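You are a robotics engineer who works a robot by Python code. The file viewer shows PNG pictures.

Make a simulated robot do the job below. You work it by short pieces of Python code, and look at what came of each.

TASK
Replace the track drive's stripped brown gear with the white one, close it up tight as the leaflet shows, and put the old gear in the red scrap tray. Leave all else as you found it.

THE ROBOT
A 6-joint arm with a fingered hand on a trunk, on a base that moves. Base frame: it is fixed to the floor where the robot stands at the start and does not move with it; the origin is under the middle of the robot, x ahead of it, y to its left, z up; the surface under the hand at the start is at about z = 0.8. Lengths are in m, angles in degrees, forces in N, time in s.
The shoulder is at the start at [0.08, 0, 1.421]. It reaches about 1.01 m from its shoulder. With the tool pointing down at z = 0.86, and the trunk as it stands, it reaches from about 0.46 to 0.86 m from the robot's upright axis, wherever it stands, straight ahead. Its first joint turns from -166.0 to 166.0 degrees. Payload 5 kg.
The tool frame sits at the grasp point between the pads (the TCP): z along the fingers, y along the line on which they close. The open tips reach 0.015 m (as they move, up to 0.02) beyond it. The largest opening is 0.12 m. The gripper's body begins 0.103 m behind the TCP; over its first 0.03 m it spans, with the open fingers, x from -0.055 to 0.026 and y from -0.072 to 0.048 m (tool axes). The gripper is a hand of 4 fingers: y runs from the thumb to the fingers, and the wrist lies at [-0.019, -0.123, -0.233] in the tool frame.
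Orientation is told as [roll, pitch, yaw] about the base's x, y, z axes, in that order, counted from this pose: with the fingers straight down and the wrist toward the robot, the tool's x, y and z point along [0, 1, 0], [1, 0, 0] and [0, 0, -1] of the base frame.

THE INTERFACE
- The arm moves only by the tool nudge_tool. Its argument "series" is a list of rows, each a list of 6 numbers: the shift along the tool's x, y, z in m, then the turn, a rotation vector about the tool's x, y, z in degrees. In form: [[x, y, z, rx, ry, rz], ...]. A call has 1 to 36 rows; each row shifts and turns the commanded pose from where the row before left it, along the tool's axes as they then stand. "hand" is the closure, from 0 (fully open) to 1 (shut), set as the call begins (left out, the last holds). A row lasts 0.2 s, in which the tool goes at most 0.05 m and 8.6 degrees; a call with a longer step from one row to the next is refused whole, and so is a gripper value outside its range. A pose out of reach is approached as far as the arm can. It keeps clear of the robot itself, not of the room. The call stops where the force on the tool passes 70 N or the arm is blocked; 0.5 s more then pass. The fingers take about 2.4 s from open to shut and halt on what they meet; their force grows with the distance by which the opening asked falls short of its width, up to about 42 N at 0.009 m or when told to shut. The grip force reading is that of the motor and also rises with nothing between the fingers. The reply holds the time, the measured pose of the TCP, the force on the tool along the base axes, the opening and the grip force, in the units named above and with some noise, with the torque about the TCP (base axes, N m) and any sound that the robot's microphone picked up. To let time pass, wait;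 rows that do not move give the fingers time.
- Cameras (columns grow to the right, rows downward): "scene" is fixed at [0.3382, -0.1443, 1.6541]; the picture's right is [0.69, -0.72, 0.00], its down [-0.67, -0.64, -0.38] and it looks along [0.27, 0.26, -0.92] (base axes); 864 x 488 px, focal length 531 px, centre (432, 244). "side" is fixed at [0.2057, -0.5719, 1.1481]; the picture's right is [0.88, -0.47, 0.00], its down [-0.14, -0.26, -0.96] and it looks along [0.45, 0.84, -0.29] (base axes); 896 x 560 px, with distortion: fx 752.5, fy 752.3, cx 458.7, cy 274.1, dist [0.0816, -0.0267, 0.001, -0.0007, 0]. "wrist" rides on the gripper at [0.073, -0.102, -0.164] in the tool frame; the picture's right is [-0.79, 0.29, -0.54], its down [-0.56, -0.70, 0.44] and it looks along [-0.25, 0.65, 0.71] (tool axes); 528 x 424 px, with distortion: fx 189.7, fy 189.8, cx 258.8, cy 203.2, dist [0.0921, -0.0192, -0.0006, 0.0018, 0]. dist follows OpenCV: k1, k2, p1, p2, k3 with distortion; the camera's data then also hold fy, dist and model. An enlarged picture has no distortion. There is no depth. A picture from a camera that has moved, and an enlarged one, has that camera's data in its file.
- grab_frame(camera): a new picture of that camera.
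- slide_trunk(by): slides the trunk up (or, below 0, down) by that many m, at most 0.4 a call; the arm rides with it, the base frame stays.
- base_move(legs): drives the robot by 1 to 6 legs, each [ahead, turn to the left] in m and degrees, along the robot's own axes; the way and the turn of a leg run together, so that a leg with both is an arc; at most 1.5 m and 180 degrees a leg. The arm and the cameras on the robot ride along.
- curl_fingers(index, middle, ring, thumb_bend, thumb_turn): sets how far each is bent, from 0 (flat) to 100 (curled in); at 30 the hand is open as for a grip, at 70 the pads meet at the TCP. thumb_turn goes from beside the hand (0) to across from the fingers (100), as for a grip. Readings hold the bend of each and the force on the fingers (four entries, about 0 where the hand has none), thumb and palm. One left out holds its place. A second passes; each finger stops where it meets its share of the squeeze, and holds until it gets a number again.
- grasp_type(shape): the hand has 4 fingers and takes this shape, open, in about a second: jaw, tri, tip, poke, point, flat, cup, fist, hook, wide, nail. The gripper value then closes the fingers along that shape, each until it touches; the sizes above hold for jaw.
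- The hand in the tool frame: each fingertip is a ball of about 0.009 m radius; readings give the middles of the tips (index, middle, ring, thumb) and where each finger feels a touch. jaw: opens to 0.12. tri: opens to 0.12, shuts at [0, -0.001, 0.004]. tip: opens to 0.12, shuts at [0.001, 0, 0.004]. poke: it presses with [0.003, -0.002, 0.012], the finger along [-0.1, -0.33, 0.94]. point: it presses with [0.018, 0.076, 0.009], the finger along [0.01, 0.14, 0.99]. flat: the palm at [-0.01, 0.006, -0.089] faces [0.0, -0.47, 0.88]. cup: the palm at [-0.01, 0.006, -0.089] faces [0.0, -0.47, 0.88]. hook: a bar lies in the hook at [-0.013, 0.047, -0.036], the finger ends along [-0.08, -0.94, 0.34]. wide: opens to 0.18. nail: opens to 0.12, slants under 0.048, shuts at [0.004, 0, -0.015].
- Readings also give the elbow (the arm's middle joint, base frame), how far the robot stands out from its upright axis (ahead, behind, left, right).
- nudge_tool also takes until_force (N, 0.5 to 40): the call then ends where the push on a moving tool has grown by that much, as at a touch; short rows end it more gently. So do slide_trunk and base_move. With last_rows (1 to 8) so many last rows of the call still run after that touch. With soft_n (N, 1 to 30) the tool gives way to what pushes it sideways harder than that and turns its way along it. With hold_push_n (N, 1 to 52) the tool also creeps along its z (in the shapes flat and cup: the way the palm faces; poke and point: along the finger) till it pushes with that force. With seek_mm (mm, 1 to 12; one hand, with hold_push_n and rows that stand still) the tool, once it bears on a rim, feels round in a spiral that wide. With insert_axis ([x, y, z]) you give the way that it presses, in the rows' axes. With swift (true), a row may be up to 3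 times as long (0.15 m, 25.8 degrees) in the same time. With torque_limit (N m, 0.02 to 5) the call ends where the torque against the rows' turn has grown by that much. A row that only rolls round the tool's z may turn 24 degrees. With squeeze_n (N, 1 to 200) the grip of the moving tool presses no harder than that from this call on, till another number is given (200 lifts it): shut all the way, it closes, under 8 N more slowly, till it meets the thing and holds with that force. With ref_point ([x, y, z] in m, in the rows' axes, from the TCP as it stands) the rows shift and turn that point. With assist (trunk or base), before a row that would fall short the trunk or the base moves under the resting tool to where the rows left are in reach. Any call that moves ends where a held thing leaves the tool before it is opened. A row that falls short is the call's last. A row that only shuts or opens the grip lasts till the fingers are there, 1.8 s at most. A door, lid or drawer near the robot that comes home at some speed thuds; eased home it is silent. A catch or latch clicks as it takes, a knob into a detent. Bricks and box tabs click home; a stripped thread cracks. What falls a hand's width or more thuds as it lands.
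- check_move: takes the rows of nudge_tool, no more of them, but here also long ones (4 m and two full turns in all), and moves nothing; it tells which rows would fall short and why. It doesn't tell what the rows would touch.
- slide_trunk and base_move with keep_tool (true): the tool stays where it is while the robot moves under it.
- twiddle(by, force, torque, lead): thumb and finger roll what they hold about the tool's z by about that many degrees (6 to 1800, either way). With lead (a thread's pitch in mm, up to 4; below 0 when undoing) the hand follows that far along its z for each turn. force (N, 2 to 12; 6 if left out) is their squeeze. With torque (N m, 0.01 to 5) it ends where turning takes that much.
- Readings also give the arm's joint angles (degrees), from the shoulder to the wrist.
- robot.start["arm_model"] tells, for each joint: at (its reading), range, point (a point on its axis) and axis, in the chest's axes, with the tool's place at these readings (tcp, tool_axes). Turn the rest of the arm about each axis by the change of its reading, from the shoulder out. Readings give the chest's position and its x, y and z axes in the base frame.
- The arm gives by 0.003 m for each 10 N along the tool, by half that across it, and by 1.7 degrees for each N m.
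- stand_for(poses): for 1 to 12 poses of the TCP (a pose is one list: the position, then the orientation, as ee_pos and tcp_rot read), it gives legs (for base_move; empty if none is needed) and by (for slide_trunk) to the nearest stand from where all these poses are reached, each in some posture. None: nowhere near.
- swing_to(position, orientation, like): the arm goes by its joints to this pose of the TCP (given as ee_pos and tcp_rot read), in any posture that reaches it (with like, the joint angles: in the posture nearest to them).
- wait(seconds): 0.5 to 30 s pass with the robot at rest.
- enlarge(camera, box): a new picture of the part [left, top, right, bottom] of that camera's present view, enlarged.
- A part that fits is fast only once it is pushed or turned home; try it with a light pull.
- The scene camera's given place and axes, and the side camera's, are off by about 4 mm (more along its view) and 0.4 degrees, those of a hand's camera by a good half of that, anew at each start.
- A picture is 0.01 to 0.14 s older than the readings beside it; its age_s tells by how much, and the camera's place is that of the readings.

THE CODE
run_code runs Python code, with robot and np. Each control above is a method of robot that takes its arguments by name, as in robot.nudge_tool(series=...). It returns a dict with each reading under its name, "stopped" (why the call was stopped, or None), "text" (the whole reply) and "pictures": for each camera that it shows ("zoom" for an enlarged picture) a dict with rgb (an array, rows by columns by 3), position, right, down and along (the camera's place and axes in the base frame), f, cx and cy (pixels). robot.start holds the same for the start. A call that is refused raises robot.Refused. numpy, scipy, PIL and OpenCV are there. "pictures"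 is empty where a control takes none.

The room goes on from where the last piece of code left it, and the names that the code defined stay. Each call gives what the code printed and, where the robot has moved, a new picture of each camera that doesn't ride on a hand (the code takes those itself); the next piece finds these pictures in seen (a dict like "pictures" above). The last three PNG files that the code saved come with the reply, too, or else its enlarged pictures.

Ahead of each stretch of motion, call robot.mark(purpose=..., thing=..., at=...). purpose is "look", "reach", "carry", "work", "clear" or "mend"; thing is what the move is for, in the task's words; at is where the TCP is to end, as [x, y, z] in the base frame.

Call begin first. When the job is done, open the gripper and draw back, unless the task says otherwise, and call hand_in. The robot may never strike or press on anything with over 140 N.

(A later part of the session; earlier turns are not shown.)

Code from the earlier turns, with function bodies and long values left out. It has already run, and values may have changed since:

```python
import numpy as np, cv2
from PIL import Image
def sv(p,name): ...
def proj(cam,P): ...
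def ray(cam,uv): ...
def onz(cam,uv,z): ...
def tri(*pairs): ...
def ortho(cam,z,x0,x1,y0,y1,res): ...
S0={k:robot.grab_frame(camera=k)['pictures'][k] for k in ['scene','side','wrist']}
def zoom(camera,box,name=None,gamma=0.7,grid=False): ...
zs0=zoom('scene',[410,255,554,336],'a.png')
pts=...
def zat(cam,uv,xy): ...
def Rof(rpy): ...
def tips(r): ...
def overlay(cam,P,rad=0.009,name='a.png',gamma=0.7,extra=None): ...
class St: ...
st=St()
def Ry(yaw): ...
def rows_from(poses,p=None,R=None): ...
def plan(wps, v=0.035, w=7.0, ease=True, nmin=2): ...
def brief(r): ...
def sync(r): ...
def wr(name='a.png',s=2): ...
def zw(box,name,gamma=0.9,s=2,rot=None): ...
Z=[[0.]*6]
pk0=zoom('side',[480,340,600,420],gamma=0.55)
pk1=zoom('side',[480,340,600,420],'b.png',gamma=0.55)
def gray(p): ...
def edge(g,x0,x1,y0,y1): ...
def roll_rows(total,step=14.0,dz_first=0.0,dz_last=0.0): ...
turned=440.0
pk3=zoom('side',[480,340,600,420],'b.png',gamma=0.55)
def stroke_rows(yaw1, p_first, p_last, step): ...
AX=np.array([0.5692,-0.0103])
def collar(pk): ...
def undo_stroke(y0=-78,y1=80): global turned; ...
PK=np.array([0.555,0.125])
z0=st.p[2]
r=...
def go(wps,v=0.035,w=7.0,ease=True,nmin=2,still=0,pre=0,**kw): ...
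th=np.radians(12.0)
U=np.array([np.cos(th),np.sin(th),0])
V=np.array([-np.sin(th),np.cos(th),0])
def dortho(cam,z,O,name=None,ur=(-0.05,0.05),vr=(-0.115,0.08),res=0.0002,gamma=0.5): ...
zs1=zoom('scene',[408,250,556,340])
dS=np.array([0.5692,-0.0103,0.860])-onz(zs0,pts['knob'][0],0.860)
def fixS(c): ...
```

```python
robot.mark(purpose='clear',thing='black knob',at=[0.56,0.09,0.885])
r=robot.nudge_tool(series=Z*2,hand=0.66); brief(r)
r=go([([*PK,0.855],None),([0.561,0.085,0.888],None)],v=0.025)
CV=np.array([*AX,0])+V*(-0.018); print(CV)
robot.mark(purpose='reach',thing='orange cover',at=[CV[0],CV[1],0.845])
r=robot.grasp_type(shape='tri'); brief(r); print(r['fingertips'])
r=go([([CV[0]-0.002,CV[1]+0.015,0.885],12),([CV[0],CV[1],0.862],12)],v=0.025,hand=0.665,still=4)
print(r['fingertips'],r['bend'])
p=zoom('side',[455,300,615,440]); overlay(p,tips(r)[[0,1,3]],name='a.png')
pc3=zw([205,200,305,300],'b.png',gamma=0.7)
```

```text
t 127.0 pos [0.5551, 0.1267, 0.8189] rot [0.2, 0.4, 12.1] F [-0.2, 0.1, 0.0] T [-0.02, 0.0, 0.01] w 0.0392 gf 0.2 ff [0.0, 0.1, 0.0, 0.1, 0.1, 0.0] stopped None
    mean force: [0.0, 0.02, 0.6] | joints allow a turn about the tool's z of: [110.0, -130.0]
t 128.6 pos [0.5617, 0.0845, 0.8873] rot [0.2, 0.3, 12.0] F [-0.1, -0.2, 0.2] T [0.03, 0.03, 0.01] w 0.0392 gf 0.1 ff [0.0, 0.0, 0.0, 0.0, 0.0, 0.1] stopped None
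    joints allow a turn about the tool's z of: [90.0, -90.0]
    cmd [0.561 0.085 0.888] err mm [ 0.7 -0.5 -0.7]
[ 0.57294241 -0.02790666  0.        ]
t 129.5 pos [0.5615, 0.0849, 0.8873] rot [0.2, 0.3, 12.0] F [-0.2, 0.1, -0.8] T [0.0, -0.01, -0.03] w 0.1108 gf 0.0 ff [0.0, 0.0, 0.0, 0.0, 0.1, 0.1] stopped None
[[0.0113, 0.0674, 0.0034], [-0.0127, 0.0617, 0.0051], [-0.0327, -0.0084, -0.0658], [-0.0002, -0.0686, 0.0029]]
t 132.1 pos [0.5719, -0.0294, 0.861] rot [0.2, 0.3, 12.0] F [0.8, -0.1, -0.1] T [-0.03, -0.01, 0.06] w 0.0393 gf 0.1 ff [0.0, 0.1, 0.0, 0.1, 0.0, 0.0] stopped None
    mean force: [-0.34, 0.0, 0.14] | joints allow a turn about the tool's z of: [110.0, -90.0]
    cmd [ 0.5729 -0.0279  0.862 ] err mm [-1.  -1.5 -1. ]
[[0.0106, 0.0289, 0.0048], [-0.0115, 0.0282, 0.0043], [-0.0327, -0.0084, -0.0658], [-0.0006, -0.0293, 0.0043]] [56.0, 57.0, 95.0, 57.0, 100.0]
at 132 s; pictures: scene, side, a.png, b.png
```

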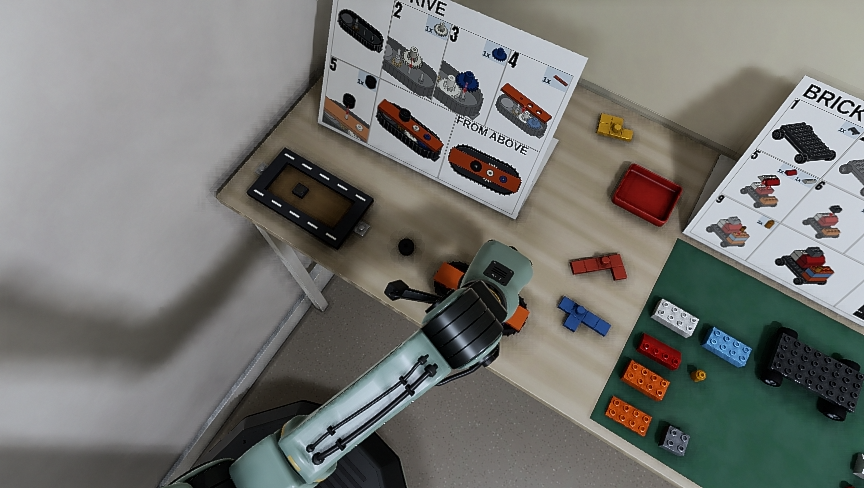

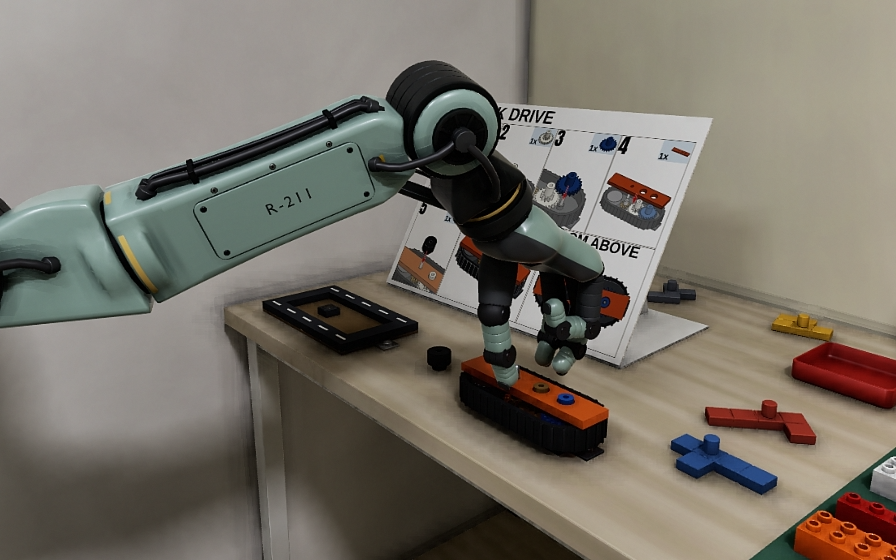

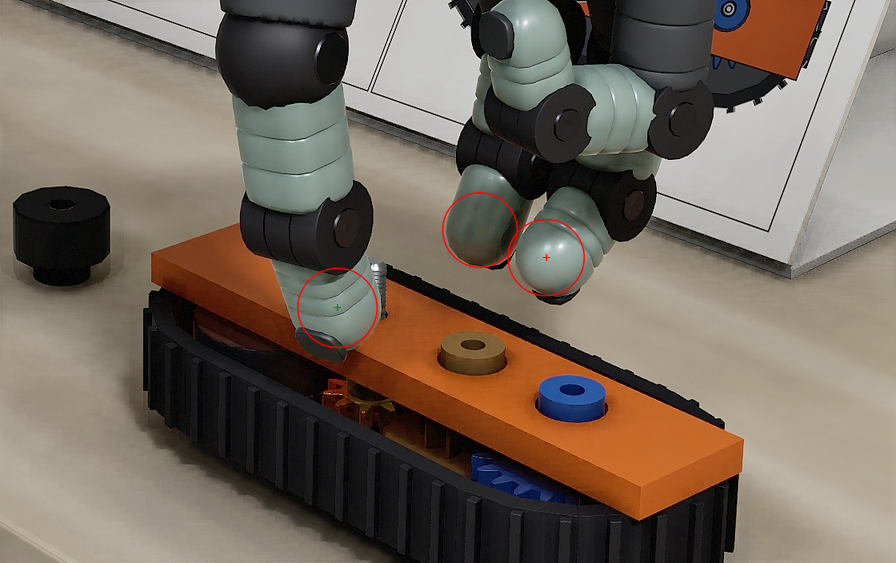

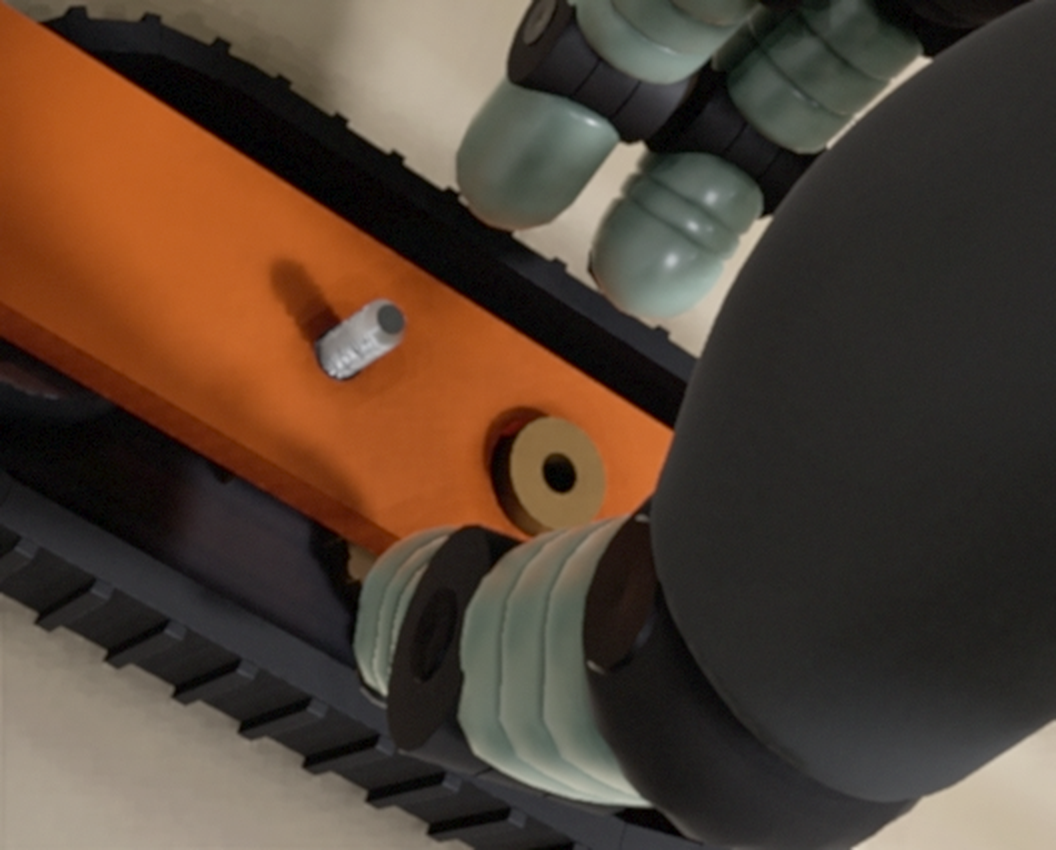

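```python
r=go([([CV[0],CV[1],0.841],None)],v=0.002,ease=False,until_force=2)
print(r['fingertips'])
p=zoom('side',[470,330,600,430],'a.png',gamma=0.55)
```

```text
t 134.5 pos [0.5729, -0.0282, 0.8469] rot [0.2, 0.3, 12.0] F [0.7, -0.1, 0.1] T [0.01, 0.0, 0.02] w 0.0404 gf 0.1 ff [0.0, 0.1, 0.0, 0.1, 0.1, 0.0] stopped stopped in row 10: the force on the tool changed by as much as was asked; the commanded pose now lies on the row's line, as far along as the tool got
    joints allow a turn about the tool's z of: [110.0, -90.0] | stopped in row 10: the force on the tool changed by as much as was asked; the commanded pose now lies on the row's line, as far along as the tool got
    cmd [ 0.5729 -0.0279  0.8469] err mm [-0.  -0.3  0. ]
[[0.0117, 0.0293, 0.0034], [-0.0115, 0.0282, 0.0043], [-0.0327, -0.0084, -0.0658], [-0.0006, -0.0293, 0.0043]]
at 134 s; pictures: scene, side, a.png
```

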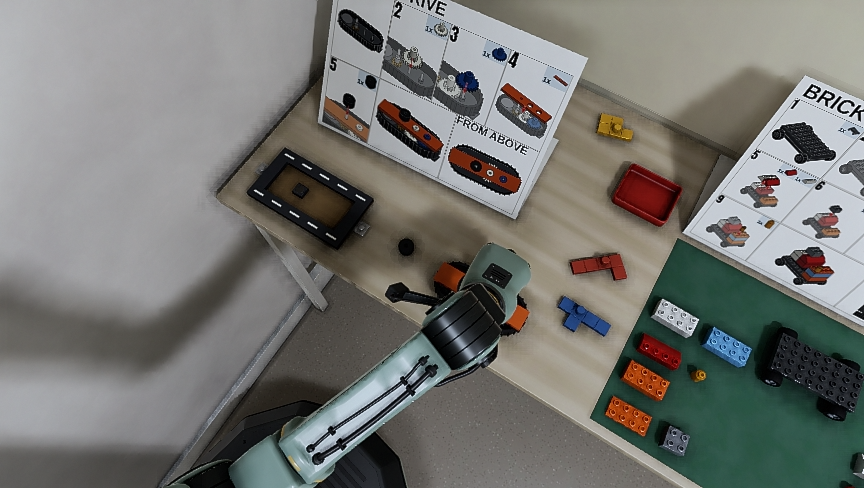

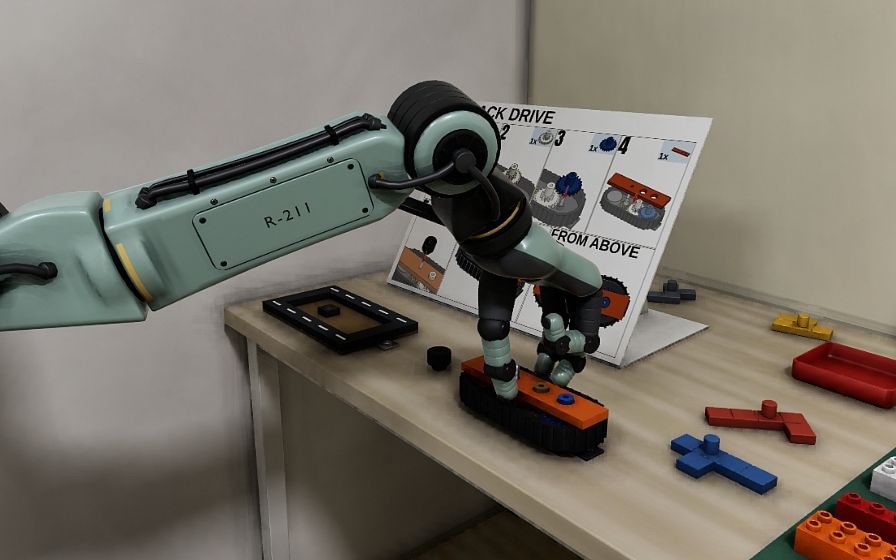

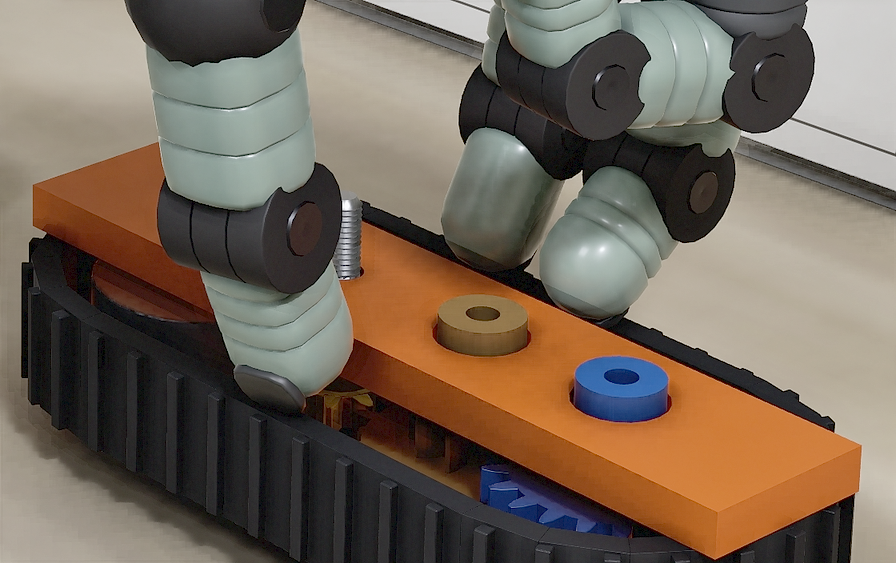

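```python
r=go([([CV[0],CV[1],0.8415],None)],v=0.0012,ease=False,until_force=2.5,pre=2,hand=0.71)
print(r['fingertips'])
p=zoom('side',[470,330,600,430],'a.png',gamma=0.55)
```

```text
t 136.6 pos [0.5732, -0.0277, 0.8453] rot [0.2, 0.3, 12.0] F [1.0, 0.5, 0.8] T [0.0, 0.01, 0.02] w 0.0351 gf 0.1 ff [0.2, 0.0, 0.1, 0.0, 1.4, 0.1] stopped stopped in row 7: the force on the tool changed by as much as was asked; the commanded pose now lies on the row's line, as far along as the tool got
    touch: [-, -, -, [0.0045, -0.0324, 0.0133]] | joints allow a turn about the tool's z of: [110.0, -100.0] | stopped in row 7: the force on the tool changed by as much as was asked; the commanded pose now lies on the row's line, as far along as the tool got
    cmd [ 0.5729 -0.0279  0.8453] err mm [0.3 0.2 0. ]
[[0.0112, 0.0265, 0.0052], [-0.0122, 0.0262, 0.0042], [-0.033, -0.0082, -0.0649], [0.0006, -0.0272, 0.0028]]
at 137 s; pictures: scene, side, a.png
```

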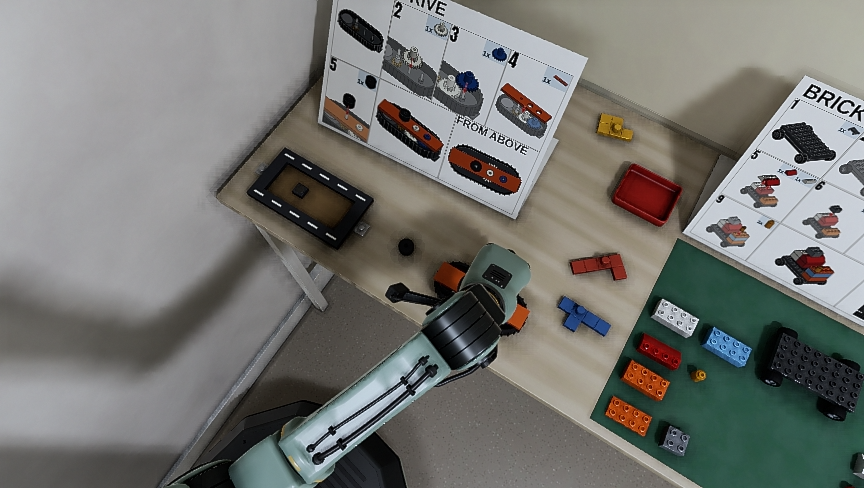

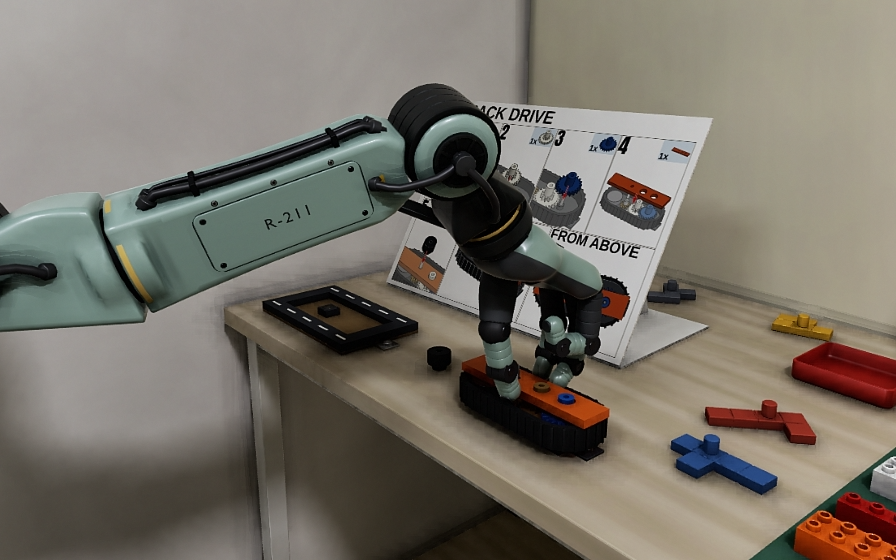

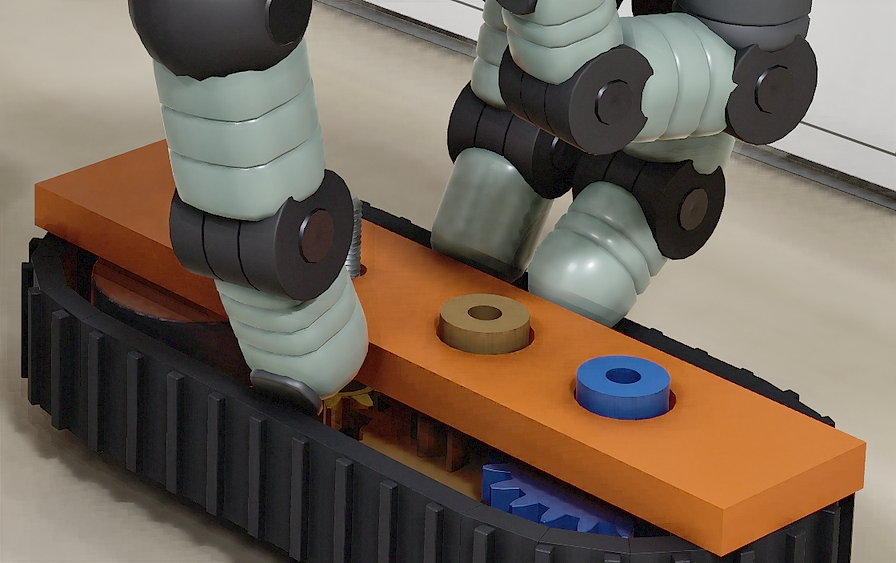

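```python
robot.mark(purpose='work',thing='orange cover: lift it off the post',at=[CV[0],CV[1],0.875])
r=robot.nudge_tool(series=Z*4,hand=1.0,squeeze_n=9); brief(r); print(r['fingertips'])
r=go([([CV[0],CV[1],0.8453+0.008],None)],v=0.003,ease=False,until_force=5)
print(r['fingertips'])
p=zoom('side',[455,320,615,440],'a.png',gamma=0.55)
```

```text
t 137.9 pos [0.5722, -0.0293, 0.8441] rot [0.2, 0.3, 12.0] F [-0.4, -0.2, 0.4] T [-0.01, 0.01, 0.0] w 0.0301 gf 9.3 ff [4.8, 3.9, 0.1, 0.0, 8.2, 0.0] stopped None
    mean force: [0.63, 0.42, 0.91] | touch: [[0.0109, 0.0168, 0.0054], [-0.0116, 0.0153, 0.0048], -, [-0.0004, -0.0183, 0.0052]] | joints allow a turn about the tool's z of: [110.0, -100.0]
[[0.011, 0.0226, 0.0053], [-0.0111, 0.0224, 0.0047], [-0.0331, -0.0073, -0.0725], [-0.0002, -0.0248, 0.0032]]
t 139.0 pos [0.5736, -0.0263, 0.8538] rot [0.2, 0.3, 12.0] F [-0.9, -0.8, -0.5] T [-0.02, -0.02, 0.02] w 0.0295 gf 9.6 ff [4.5, 3.7, 0.0, 0.1, 7.6, 0.1] stopped None
    touch: [[0.0108, 0.0158, 0.0048], [-0.0111, 0.0153, 0.0053], -, [0.0002, -0.0179, 0.0055]] | joints allow a turn about the tool's z of: [110.0, -90.0]
    cmd [ 0.5729 -0.0279  0.8533] err mm [0.7 1.6 0.5]
[[0.011, 0.0226, 0.0053], [-0.0105, 0.0231, 0.0047], [-0.0326, -0.0052, -0.0766], [-0.0002, -0.0248, 0.0032]]
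at 139 s; pictures: scene, side, a.png
```

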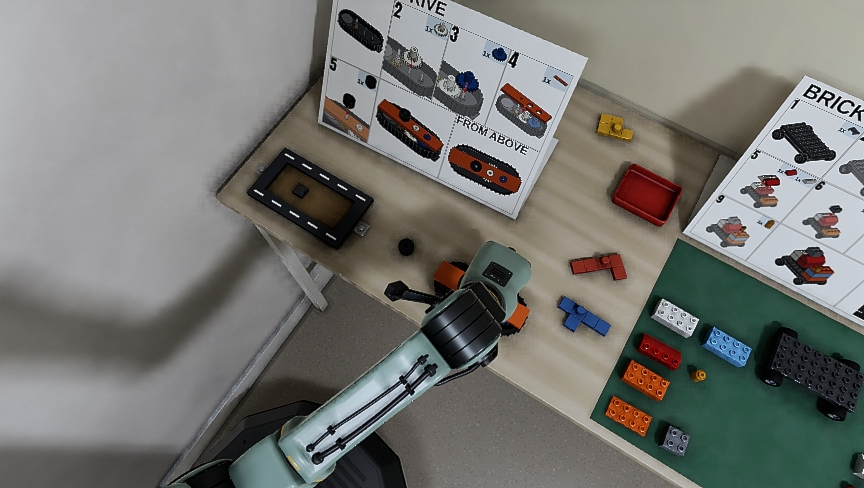

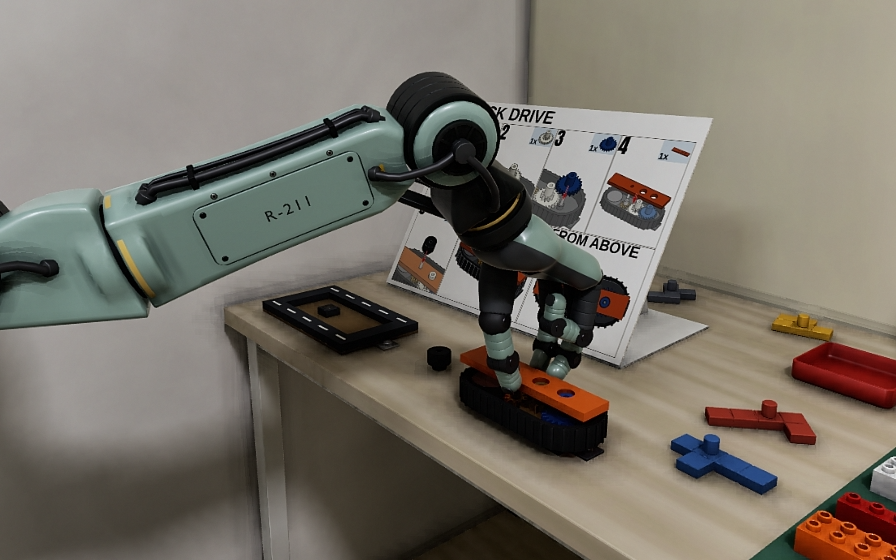

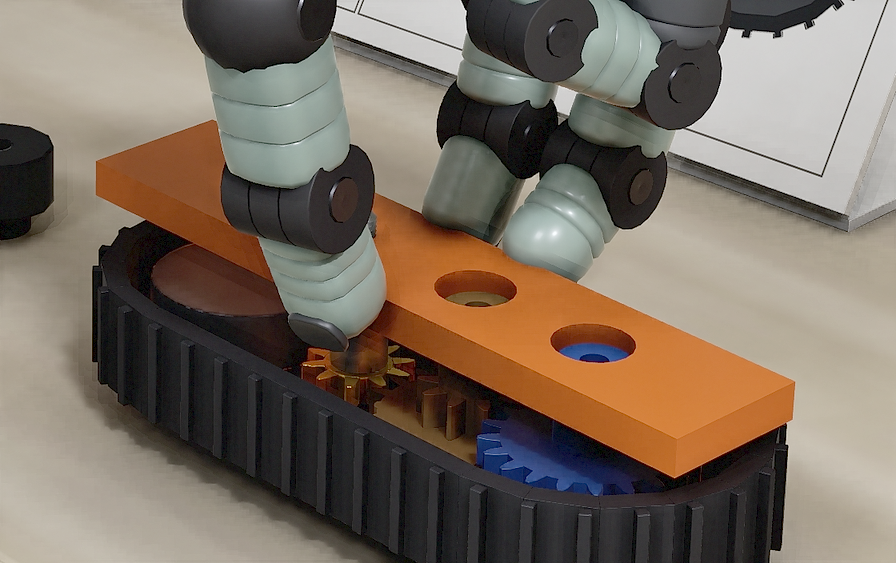

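```python
zf=zoom('scene',[235,140,385,250],'a.png'); zf2=zoom('side',[250,275,430,365],'b.png')
dortho(fixS(zf),0.813,[0.52,0.32],'c.png',ur=(-0.12,0.08),vr=(-0.14,0.14),res=0.0003)
```

```text
at 139 s; pictures: a.png, b.png, c.png
```

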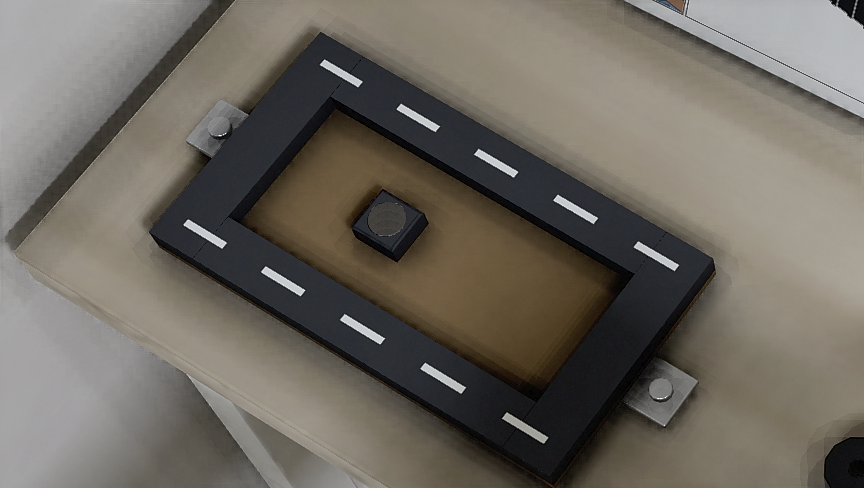

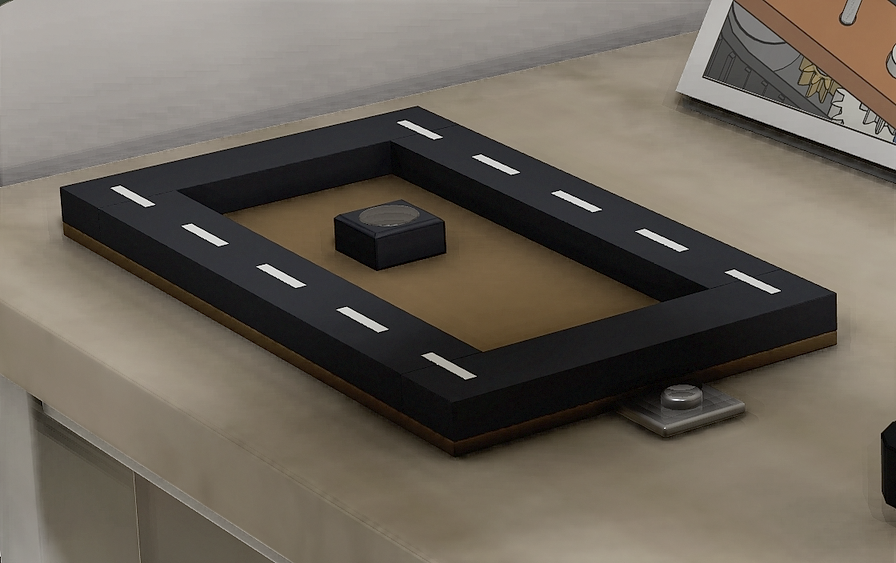

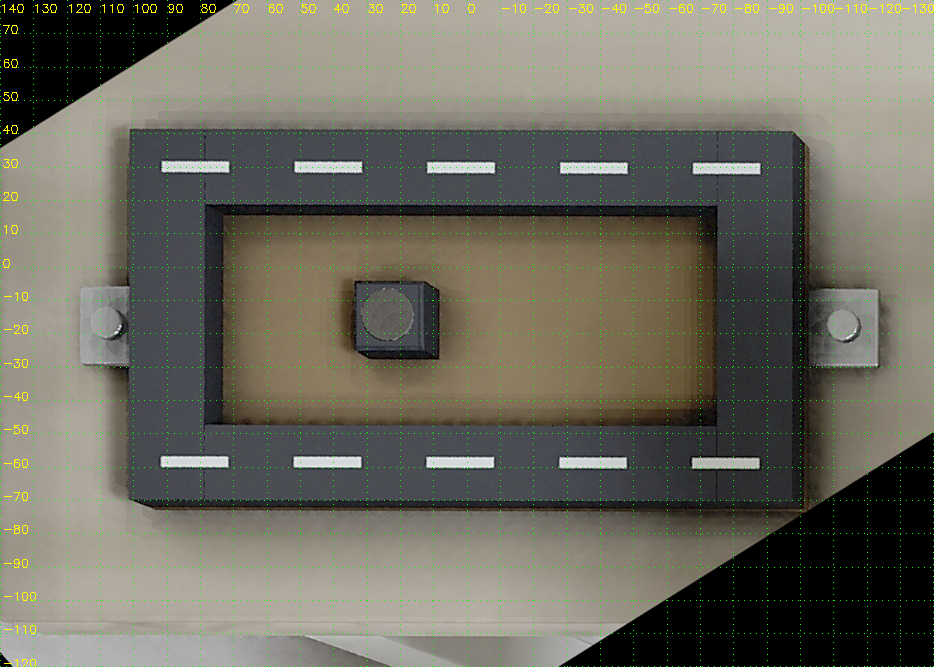

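```python
d4,e=tri((fixS(zf),(575.5,209)),(zf2,(661,240))); d3,e3=tri((fixS(zf),(496,163)),(zf2,(577,201))); print(d4,e,d3,e3)
PC=(0.3*d3+0.7*d4); print(PC)
zc=PC[2]+(0.8453-0.831)
robot.mark(purpose='carry',thing='orange cover: lay it aside',at=[PC[0],PC[1],zc])
r=go([([CV[0],CV[1],0.877],None)],v=0.006,ease=False,until_force=5)
if not r['stopped']:
    rows,_=plan([([CV[0]-0.002,CV[1]+0.04,0.892],None),([PC[0]+0.004,PC[1]-0.05,0.875],None),([PC[0],PC[1],zc+0.012],None)],v=0.028)
    print(robot.check_move(series=rows)['text'])
    r=go([([CV[0]-0.002,CV[1]+0.04,0.892],None),([PC[0]+0.004,PC[1]-0.05,0.875],None),([PC[0],PC[1],zc+0.012],None)],v=0.028)
    print(r['fingertips'])
    p=zoom('side',[280,250,460,370],'a.png',gamma=0.6)
zs2=zoom('scene',[408,250,556,340],'b.png',gamma=0.5); zd2=zoom('side',[455,345,615,465],'c.png',gamma=0.5)
```

```text
[0.5560301  0.28861884 0.81373424] [0.78, 0.78] [0.54791605 0.32749482 0.81379226] [0.67, 0.67]
[0.55359588 0.30028163 0.81375165]
t 140.4 pos [0.5732, -0.0268, 0.8762] rot [0.2, 0.3, 12.0] F [0.0, -1.1, -0.8] T [-0.02, -0.03, 0.03] w 0.0295 gf 9.0 ff [4.5, 3.7, 0.1, 0.1, 7.6, 0.0] stopped None
    touch: [[0.0106, 0.0159, 0.0044], [-0.0106, 0.0163, 0.0042], -, [0.0004, -0.0182, 0.0054]] | joints allow a turn about the tool's z of: [110.0, -80.0]
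    cmd [ 0.5729 -0.0279  0.877 ] err mm [ 0.3  1.1 -0.8]
every row is in reach
fingertips at the last pose, as now bent (base frame): [[0.575, 0.316, 0.835], [0.58, 0.294, 0.835], [0.557, 0.267, 0.917], [0.53, 0.295, 0.837]]
t 143.9 pos [0.5558, 0.3006, 0.8398] rot [0.1, 0.3, 12.0] F [-0.8, 0.3, -1.3] T [0.0, 0.02, 0.0] w 0.0295 gf 9.3 ff [4.4, 3.9, 0.0, 0.0, 7.6, 0.0] stopped None
    touch: [[0.0106, 0.0156, 0.005], [-0.0116, 0.0162, 0.0044], -, [0.0001, -0.018, 0.0065]] | joints allow a turn about the tool's z of: [130.0, -150.0]
    cmd [0.5536 0.3003 0.8401] err mm [ 2.2  0.3 -0.3]
[[0.011, 0.0226, 0.0053], [-0.0123, 0.0231, 0.0044], [-0.0326, -0.0052, -0.0766], [-0.0002, -0.0248, 0.0032]]
at 144 s; pictures: scene, side, a.png, b.png, c.png
```

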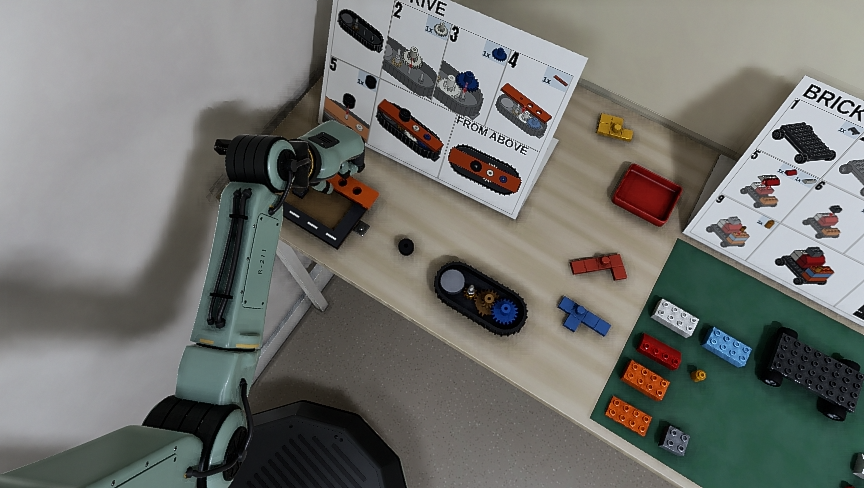

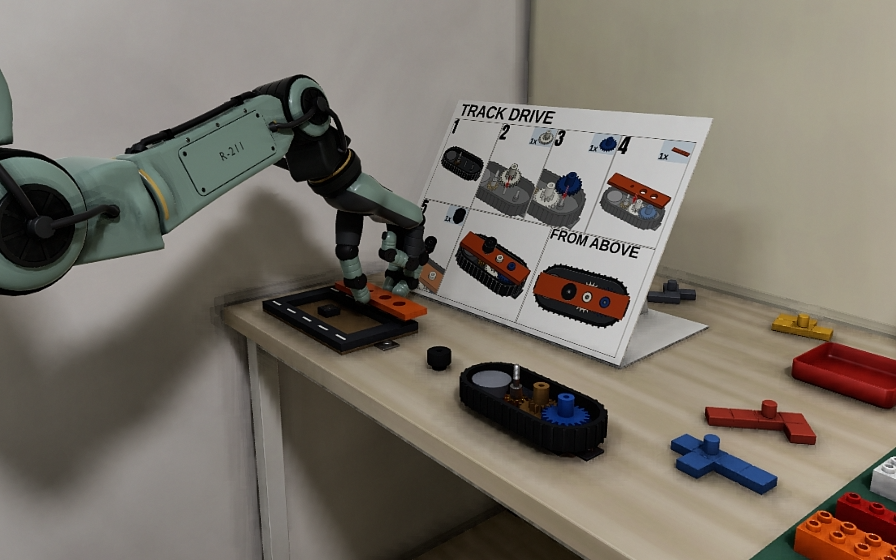

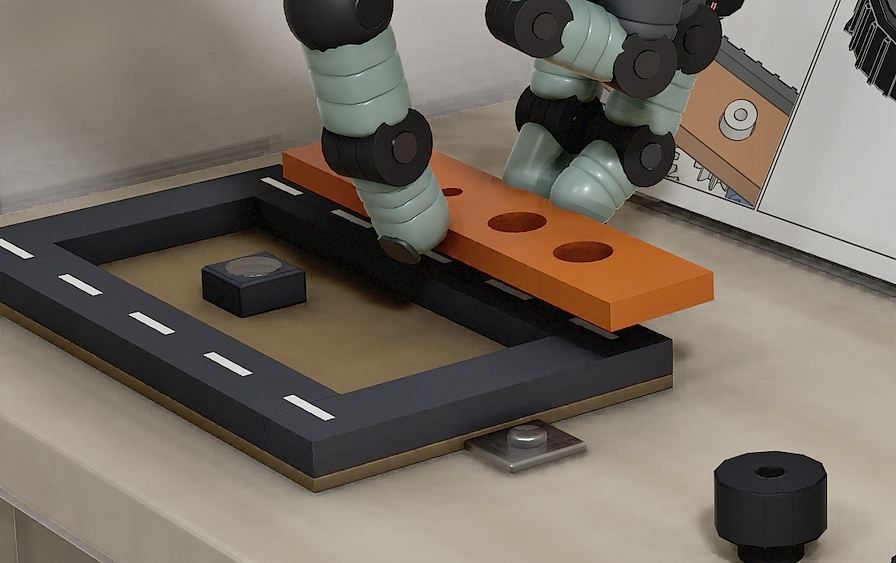

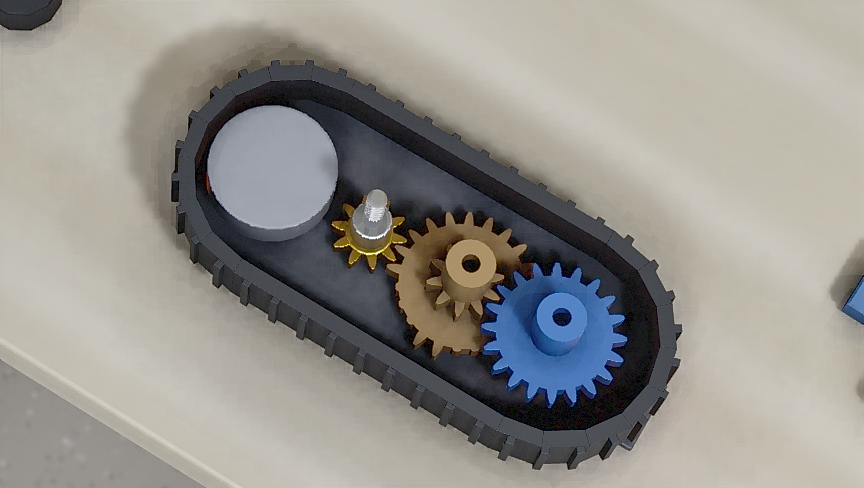

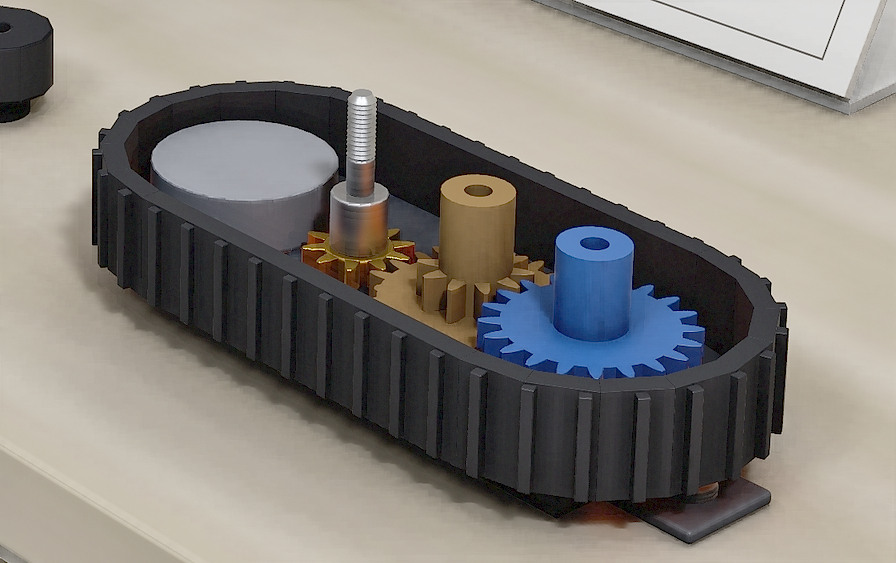

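```python
for uv in [(611,301),(714,271),(282,151)]:
    q=onz(p,uv,0.8338)-PC; print(round(q@U,4),round(q@V,4))
r=go([([PC[0],PC[1],zc-0.005],None)],v=0.002,ease=False,until_force=2)
p=zoom('side',[280,250,460,370],'a.png',gamma=0.6)
```

```text
-0.0166 -0.0821
0.018 -0.081
-0.0144 0.0834
t 146.3 pos [0.5541, 0.3002, 0.8278] rot [0.2, 0.3, 12.0] F [0.7, -0.6, 1.4] T [0.0, 0.01, -0.01] w 0.0293 gf 8.5 ff [4.3, 4.0, 0.0, 0.1, 8.0, 0.0] stopped stopped in row 9: the force on the tool changed by as much as was asked; the commanded pose now lies on the row's line, as far along as the tool got
    touch: [[0.0122, 0.0162, 0.0051], [-0.0127, 0.0163, 0.0041], -, [0.0001, -0.0177, 0.0058]] | joints allow a turn about the tool's z of: [120.0, -140.0] | stopped in row 9: the force on the tool changed by as much as was asked; the commanded pose now lies on the row's line, as far along as the tool got
    cmd [0.5536 0.3003 0.8278] err mm [ 0.5 -0.1  0. ]
at 146 s; pictures: scene, side, a.png
```

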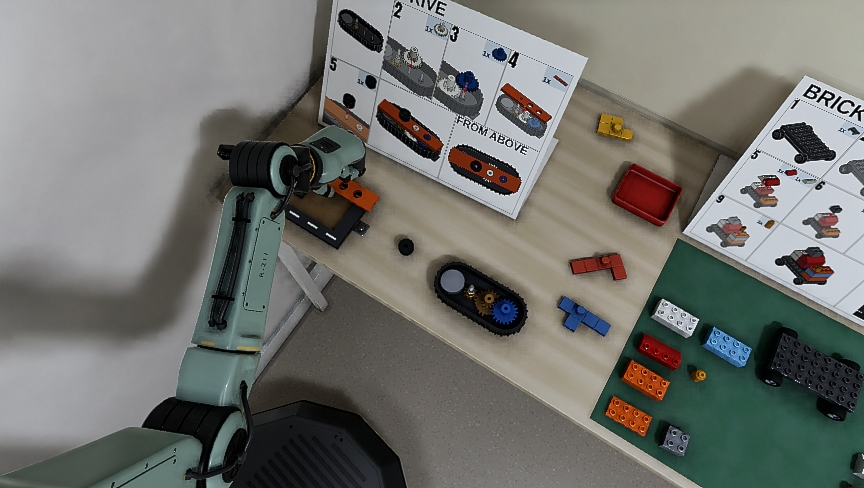

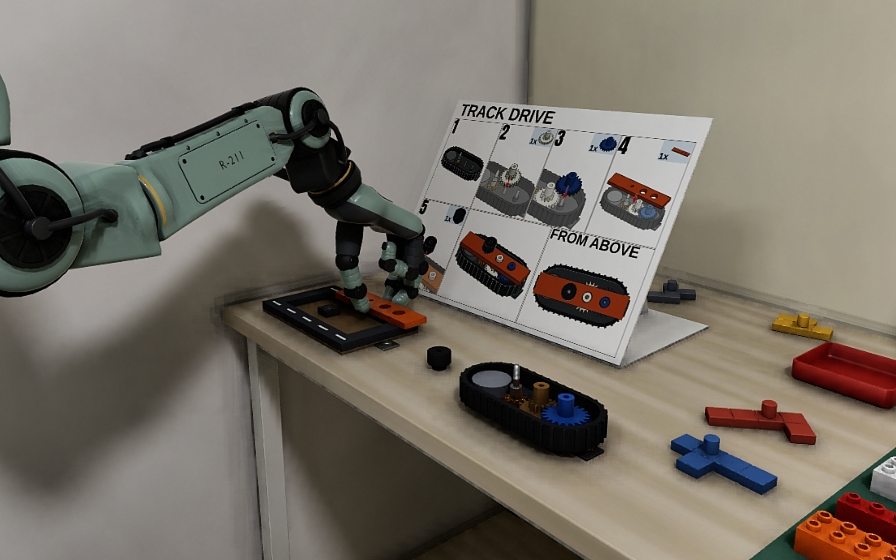

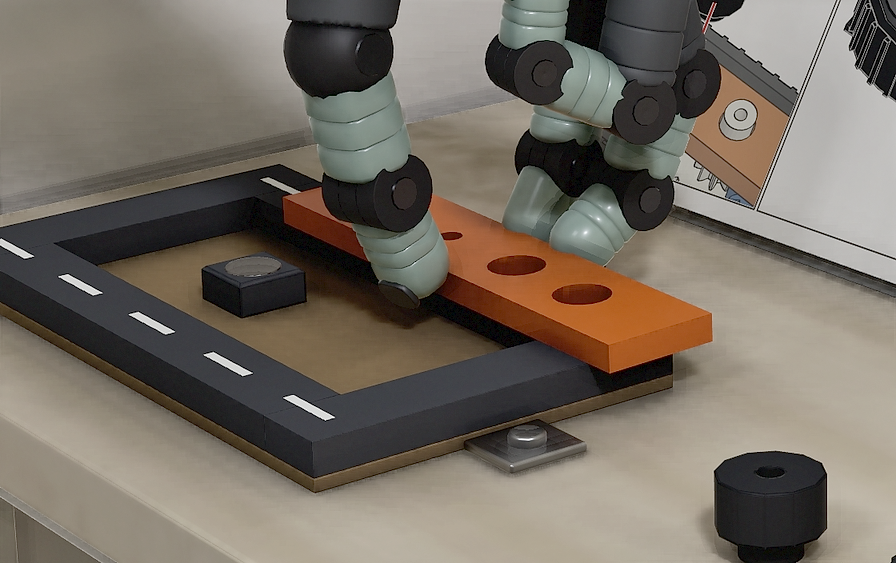

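```python
robot.mark(purpose='clear',thing='orange cover',at=[PC[0],PC[1],0.87])
r=robot.nudge_tool(series=Z*2,hand=0.63); brief(r)
def rel(q): 
    d=np.array(q)-np.array([*AX,0]); return (round(d@U*1000,2),round(d@V*1000,2),round(q[2],4))
hb=onz(fixS(zs2),(562,317),0.843); hw=onz(fixS(zs2),(471,263.5),0.843)
print('blue',rel(hb),rel(tri((fixS(zs2),(562,317)),(zd2,(594,243)))[0]),'brown',rel(hw),rel(tri((fixS(zs2),(471,263.5)),(zd2,(478,190)))[0]))
print('post top',rel(tri((fixS(zs2),(378,197)),(zd2,(362,93)))[0]))
BL=np.array([*AX,0])+V*(-0.0623); BR=np.array([*AX,0])+V*(-0.0322)
r=go([([PC[0],PC[1],0.852],None),([PC[0]+0.003,PC[1]-0.04,0.882],None),([0.565,0.12,0.895],None)],v=0.035)
robot.mark(purpose='reach',thing='blue gear',at=[BL[0],BL[1],0.843])
r=go([([BL[0]-0.003,BL[1]+0.03,0.89],None),([BL[0],BL[1],0.866],None)],v=0.035,hand=0.81,still=2)
print(r['fingertips'])
p=zoom('side',[490,320,620,430]); overlay(p,tips(r)[[0,1,3]],name='a.png')
pc4=zw([205,200,305,300],'b.png',gamma=0.7)
```

```text
t 147.9 pos [0.5541, 0.3002, 0.8274] rot [0.2, 0.3, 12.0] F [-0.7, -1.0, -0.3] T [-0.04, 0.02, 0.0] w 0.0442 gf 0.2 ff [0.1, 0.1, 0.0, 0.0, 0.1, 0.0] stopped None
    mean force: [0.04, -0.02, 0.56] | joints allow a turn about the tool's z of: [120.0, -140.0]
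blue (np.float64(0.2), np.float64(-62.87), np.float64(0.843)) (np.float64(0.62), np.float64(-63.16), np.float64(0.8428)) brown (np.float64(0.2), np.float64(-32.51), np.float64(0.843)) (np.float64(0.51), np.float64(-32.73), np.float64(0.8429))
post top (np.float64(0.33), np.float64(-0.24), np.float64(0.8528))
t 149.9 pos [0.5647, 0.1177, 0.8929] rot [0.3, 0.3, 12.1] F [-0.8, -0.8, 0.6] T [0.0, 0.02, 0.03] w 0.0441 gf 0.1 ff [0.0, 0.0, 0.0, 0.1, 0.1, 0.0] stopped None
    joints allow a turn about the tool's z of: [90.0, -100.0]
    cmd [0.565 0.12  0.895] err mm [-0.3 -2.3 -2.1]
t 152.1 pos [0.5849, -0.0725, 0.8657] rot [0.2, 0.3, 12.0] F [0.1, -0.3, 0.8] T [0.0, -0.04, 0.01] w 0.0239 gf 0.1 ff [0.0, 0.0, 0.0, 0.1, 0.0, 0.0] stopped None
    mean force: [0.21, -0.3, -0.34] | joints allow a turn about the tool's z of: [120.0, -90.0]
    cmd [ 0.5822 -0.0712  0.866 ] err mm [ 2.7 -1.3 -0.3]
[[0.0111, 0.0201, 0.005], [-0.0111, 0.02, 0.0039], [-0.0331, -0.0072, -0.0653], [0.0, -0.0212, 0.0032]]
at 152 s; pictures: scene, side, a.png, b.png
```

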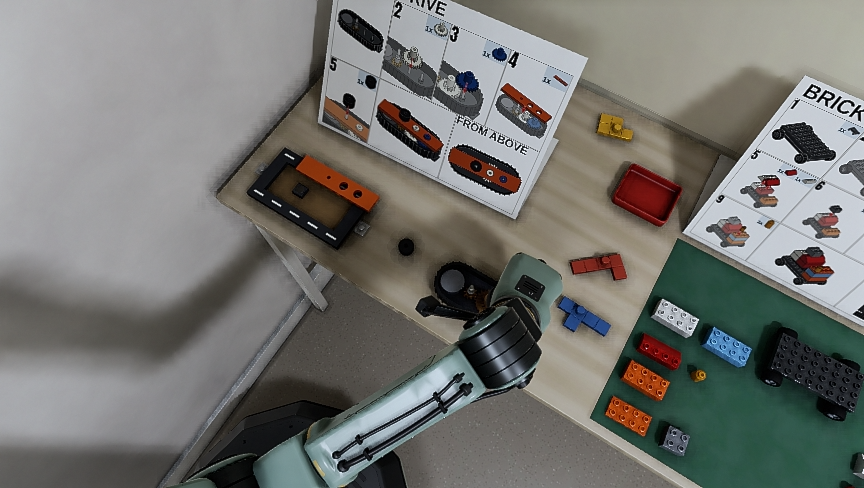

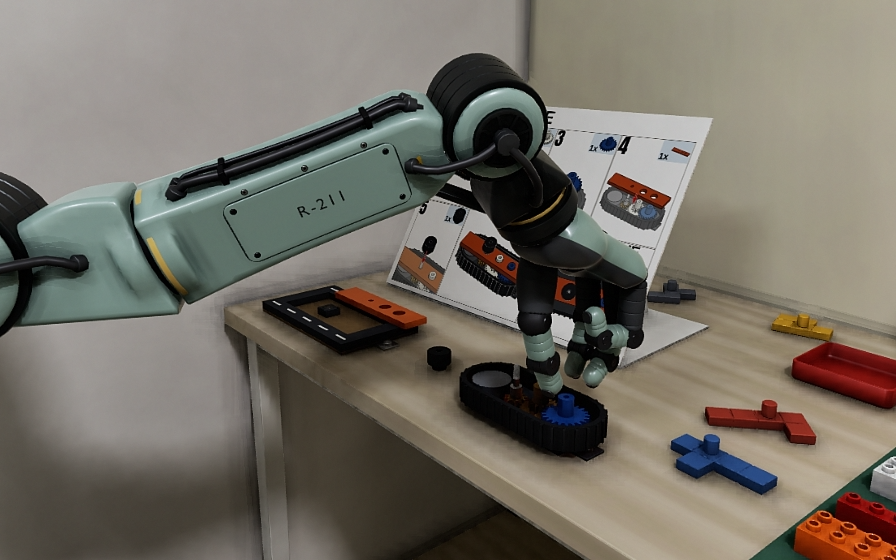

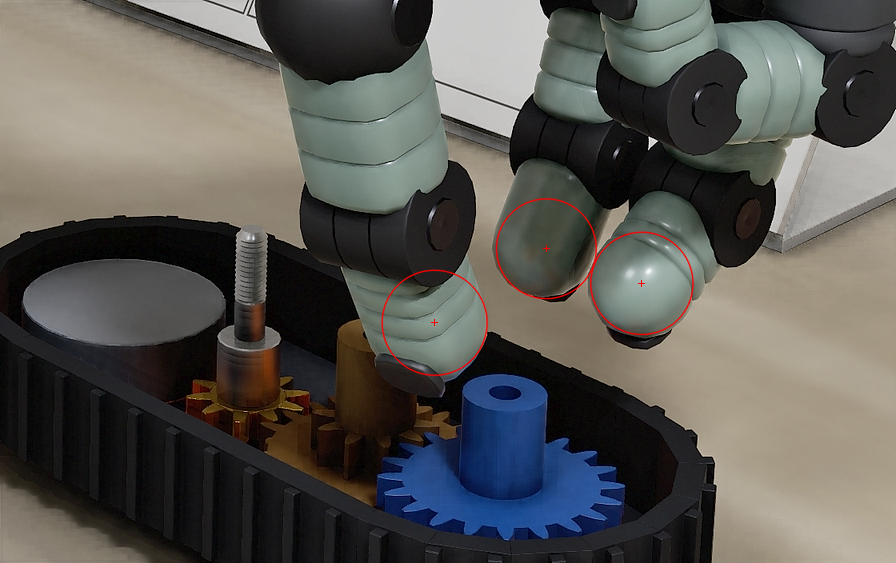

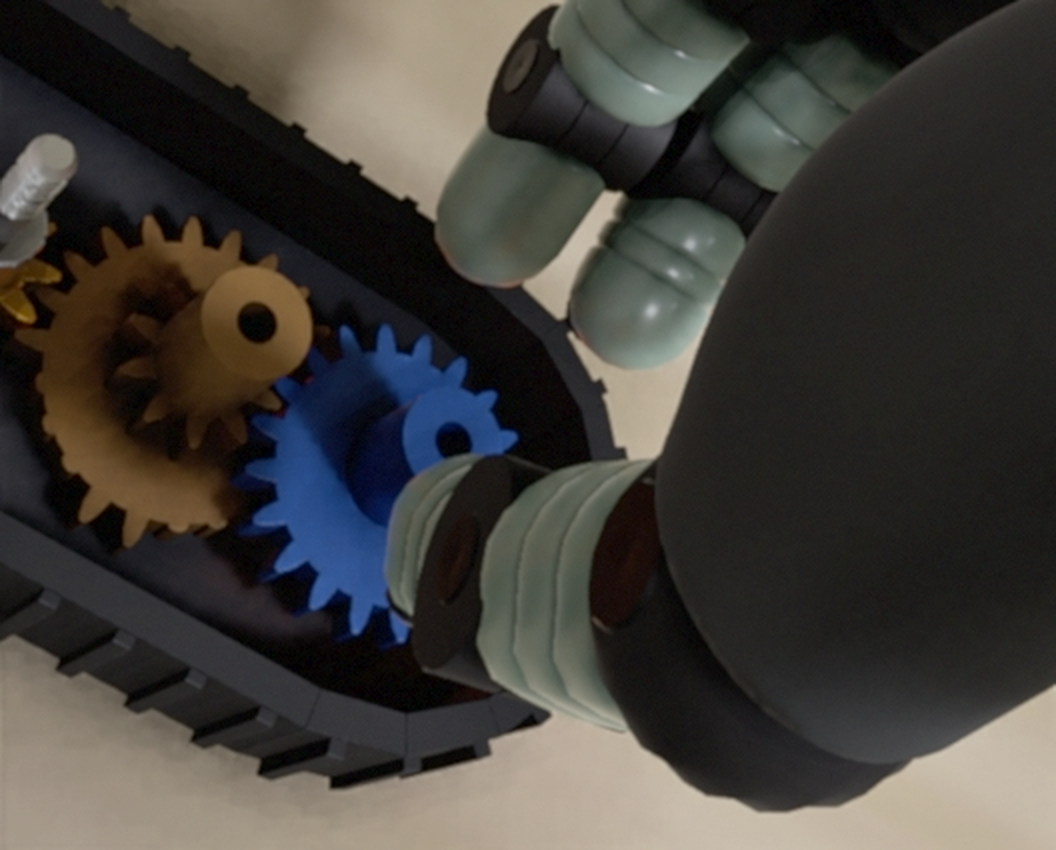

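```python
BL=np.array([*AX,0])+V*(-0.0629)+U*0.0002; BR=np.array([*AX,0])+V*(-0.0325)+U*0.0002; print(BL,BR)
for nm,uv,z,ref in [('blue',(453/2,440/2),0.843,BL),('brown',(257/2,321/2),0.843,BR),('post',(57/2,155/2),0.853,np.array([*AX,0]))]:
    q=onz(pc4,uv,z); print(nm,q.round(4),'minus ref',((q-ref)*1000).round(1)[:2])
for nm,uv,z,ref in [('brown',(558/2,472/2),0.843,BR),('post',(390/2,319/2),0.853,np.array([*AX,0]))]:
    q=onz(pc3,uv,z); print('earlier',nm,q.round(4),'minus ref',((q-ref)*1000).round(1)[:2])
r=st.last
print('cam in tool',Rof(r['tcp_rot']).T@(pc4['position']-np.array(r['ee_pos'])))
for i in range(4):
    w=robot.grab_frame(camera='wrist')['pictures']['wrist']; print(w['position'])
overlay(pc4,tips(r)[[0,1,3]],name='a.png')
```

```text
[ 0.58247327 -0.0717839   0.        ] [ 0.57615276 -0.04204821  0.        ]
blue [ 0.5824 -0.0722  0.843 ] minus ref [-0.  -0.4]
brown [ 0.576  -0.0421  0.843 ] minus ref [-0.2 -0. ]
post [ 0.5687 -0.0102  0.853 ] minus ref [-0.5  0.1]
earlier brown [ 0.576  -0.0432  0.843 ] minus ref [-0.2 -1.2]
earlier post [ 0.5693 -0.0109  0.853 ] minus ref [ 0.1 -0.6]
cam in tool [ 0.07430121 -0.10194376 -0.16441013]
[ 0.4707 -0.0214  1.0309]
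[ 0.4707 -0.0214  1.0309]
[ 0.4707 -0.0214  1.0309]
[ 0.4707 -0.0214  1.0309]
at 152 s; pictures: a.png
```

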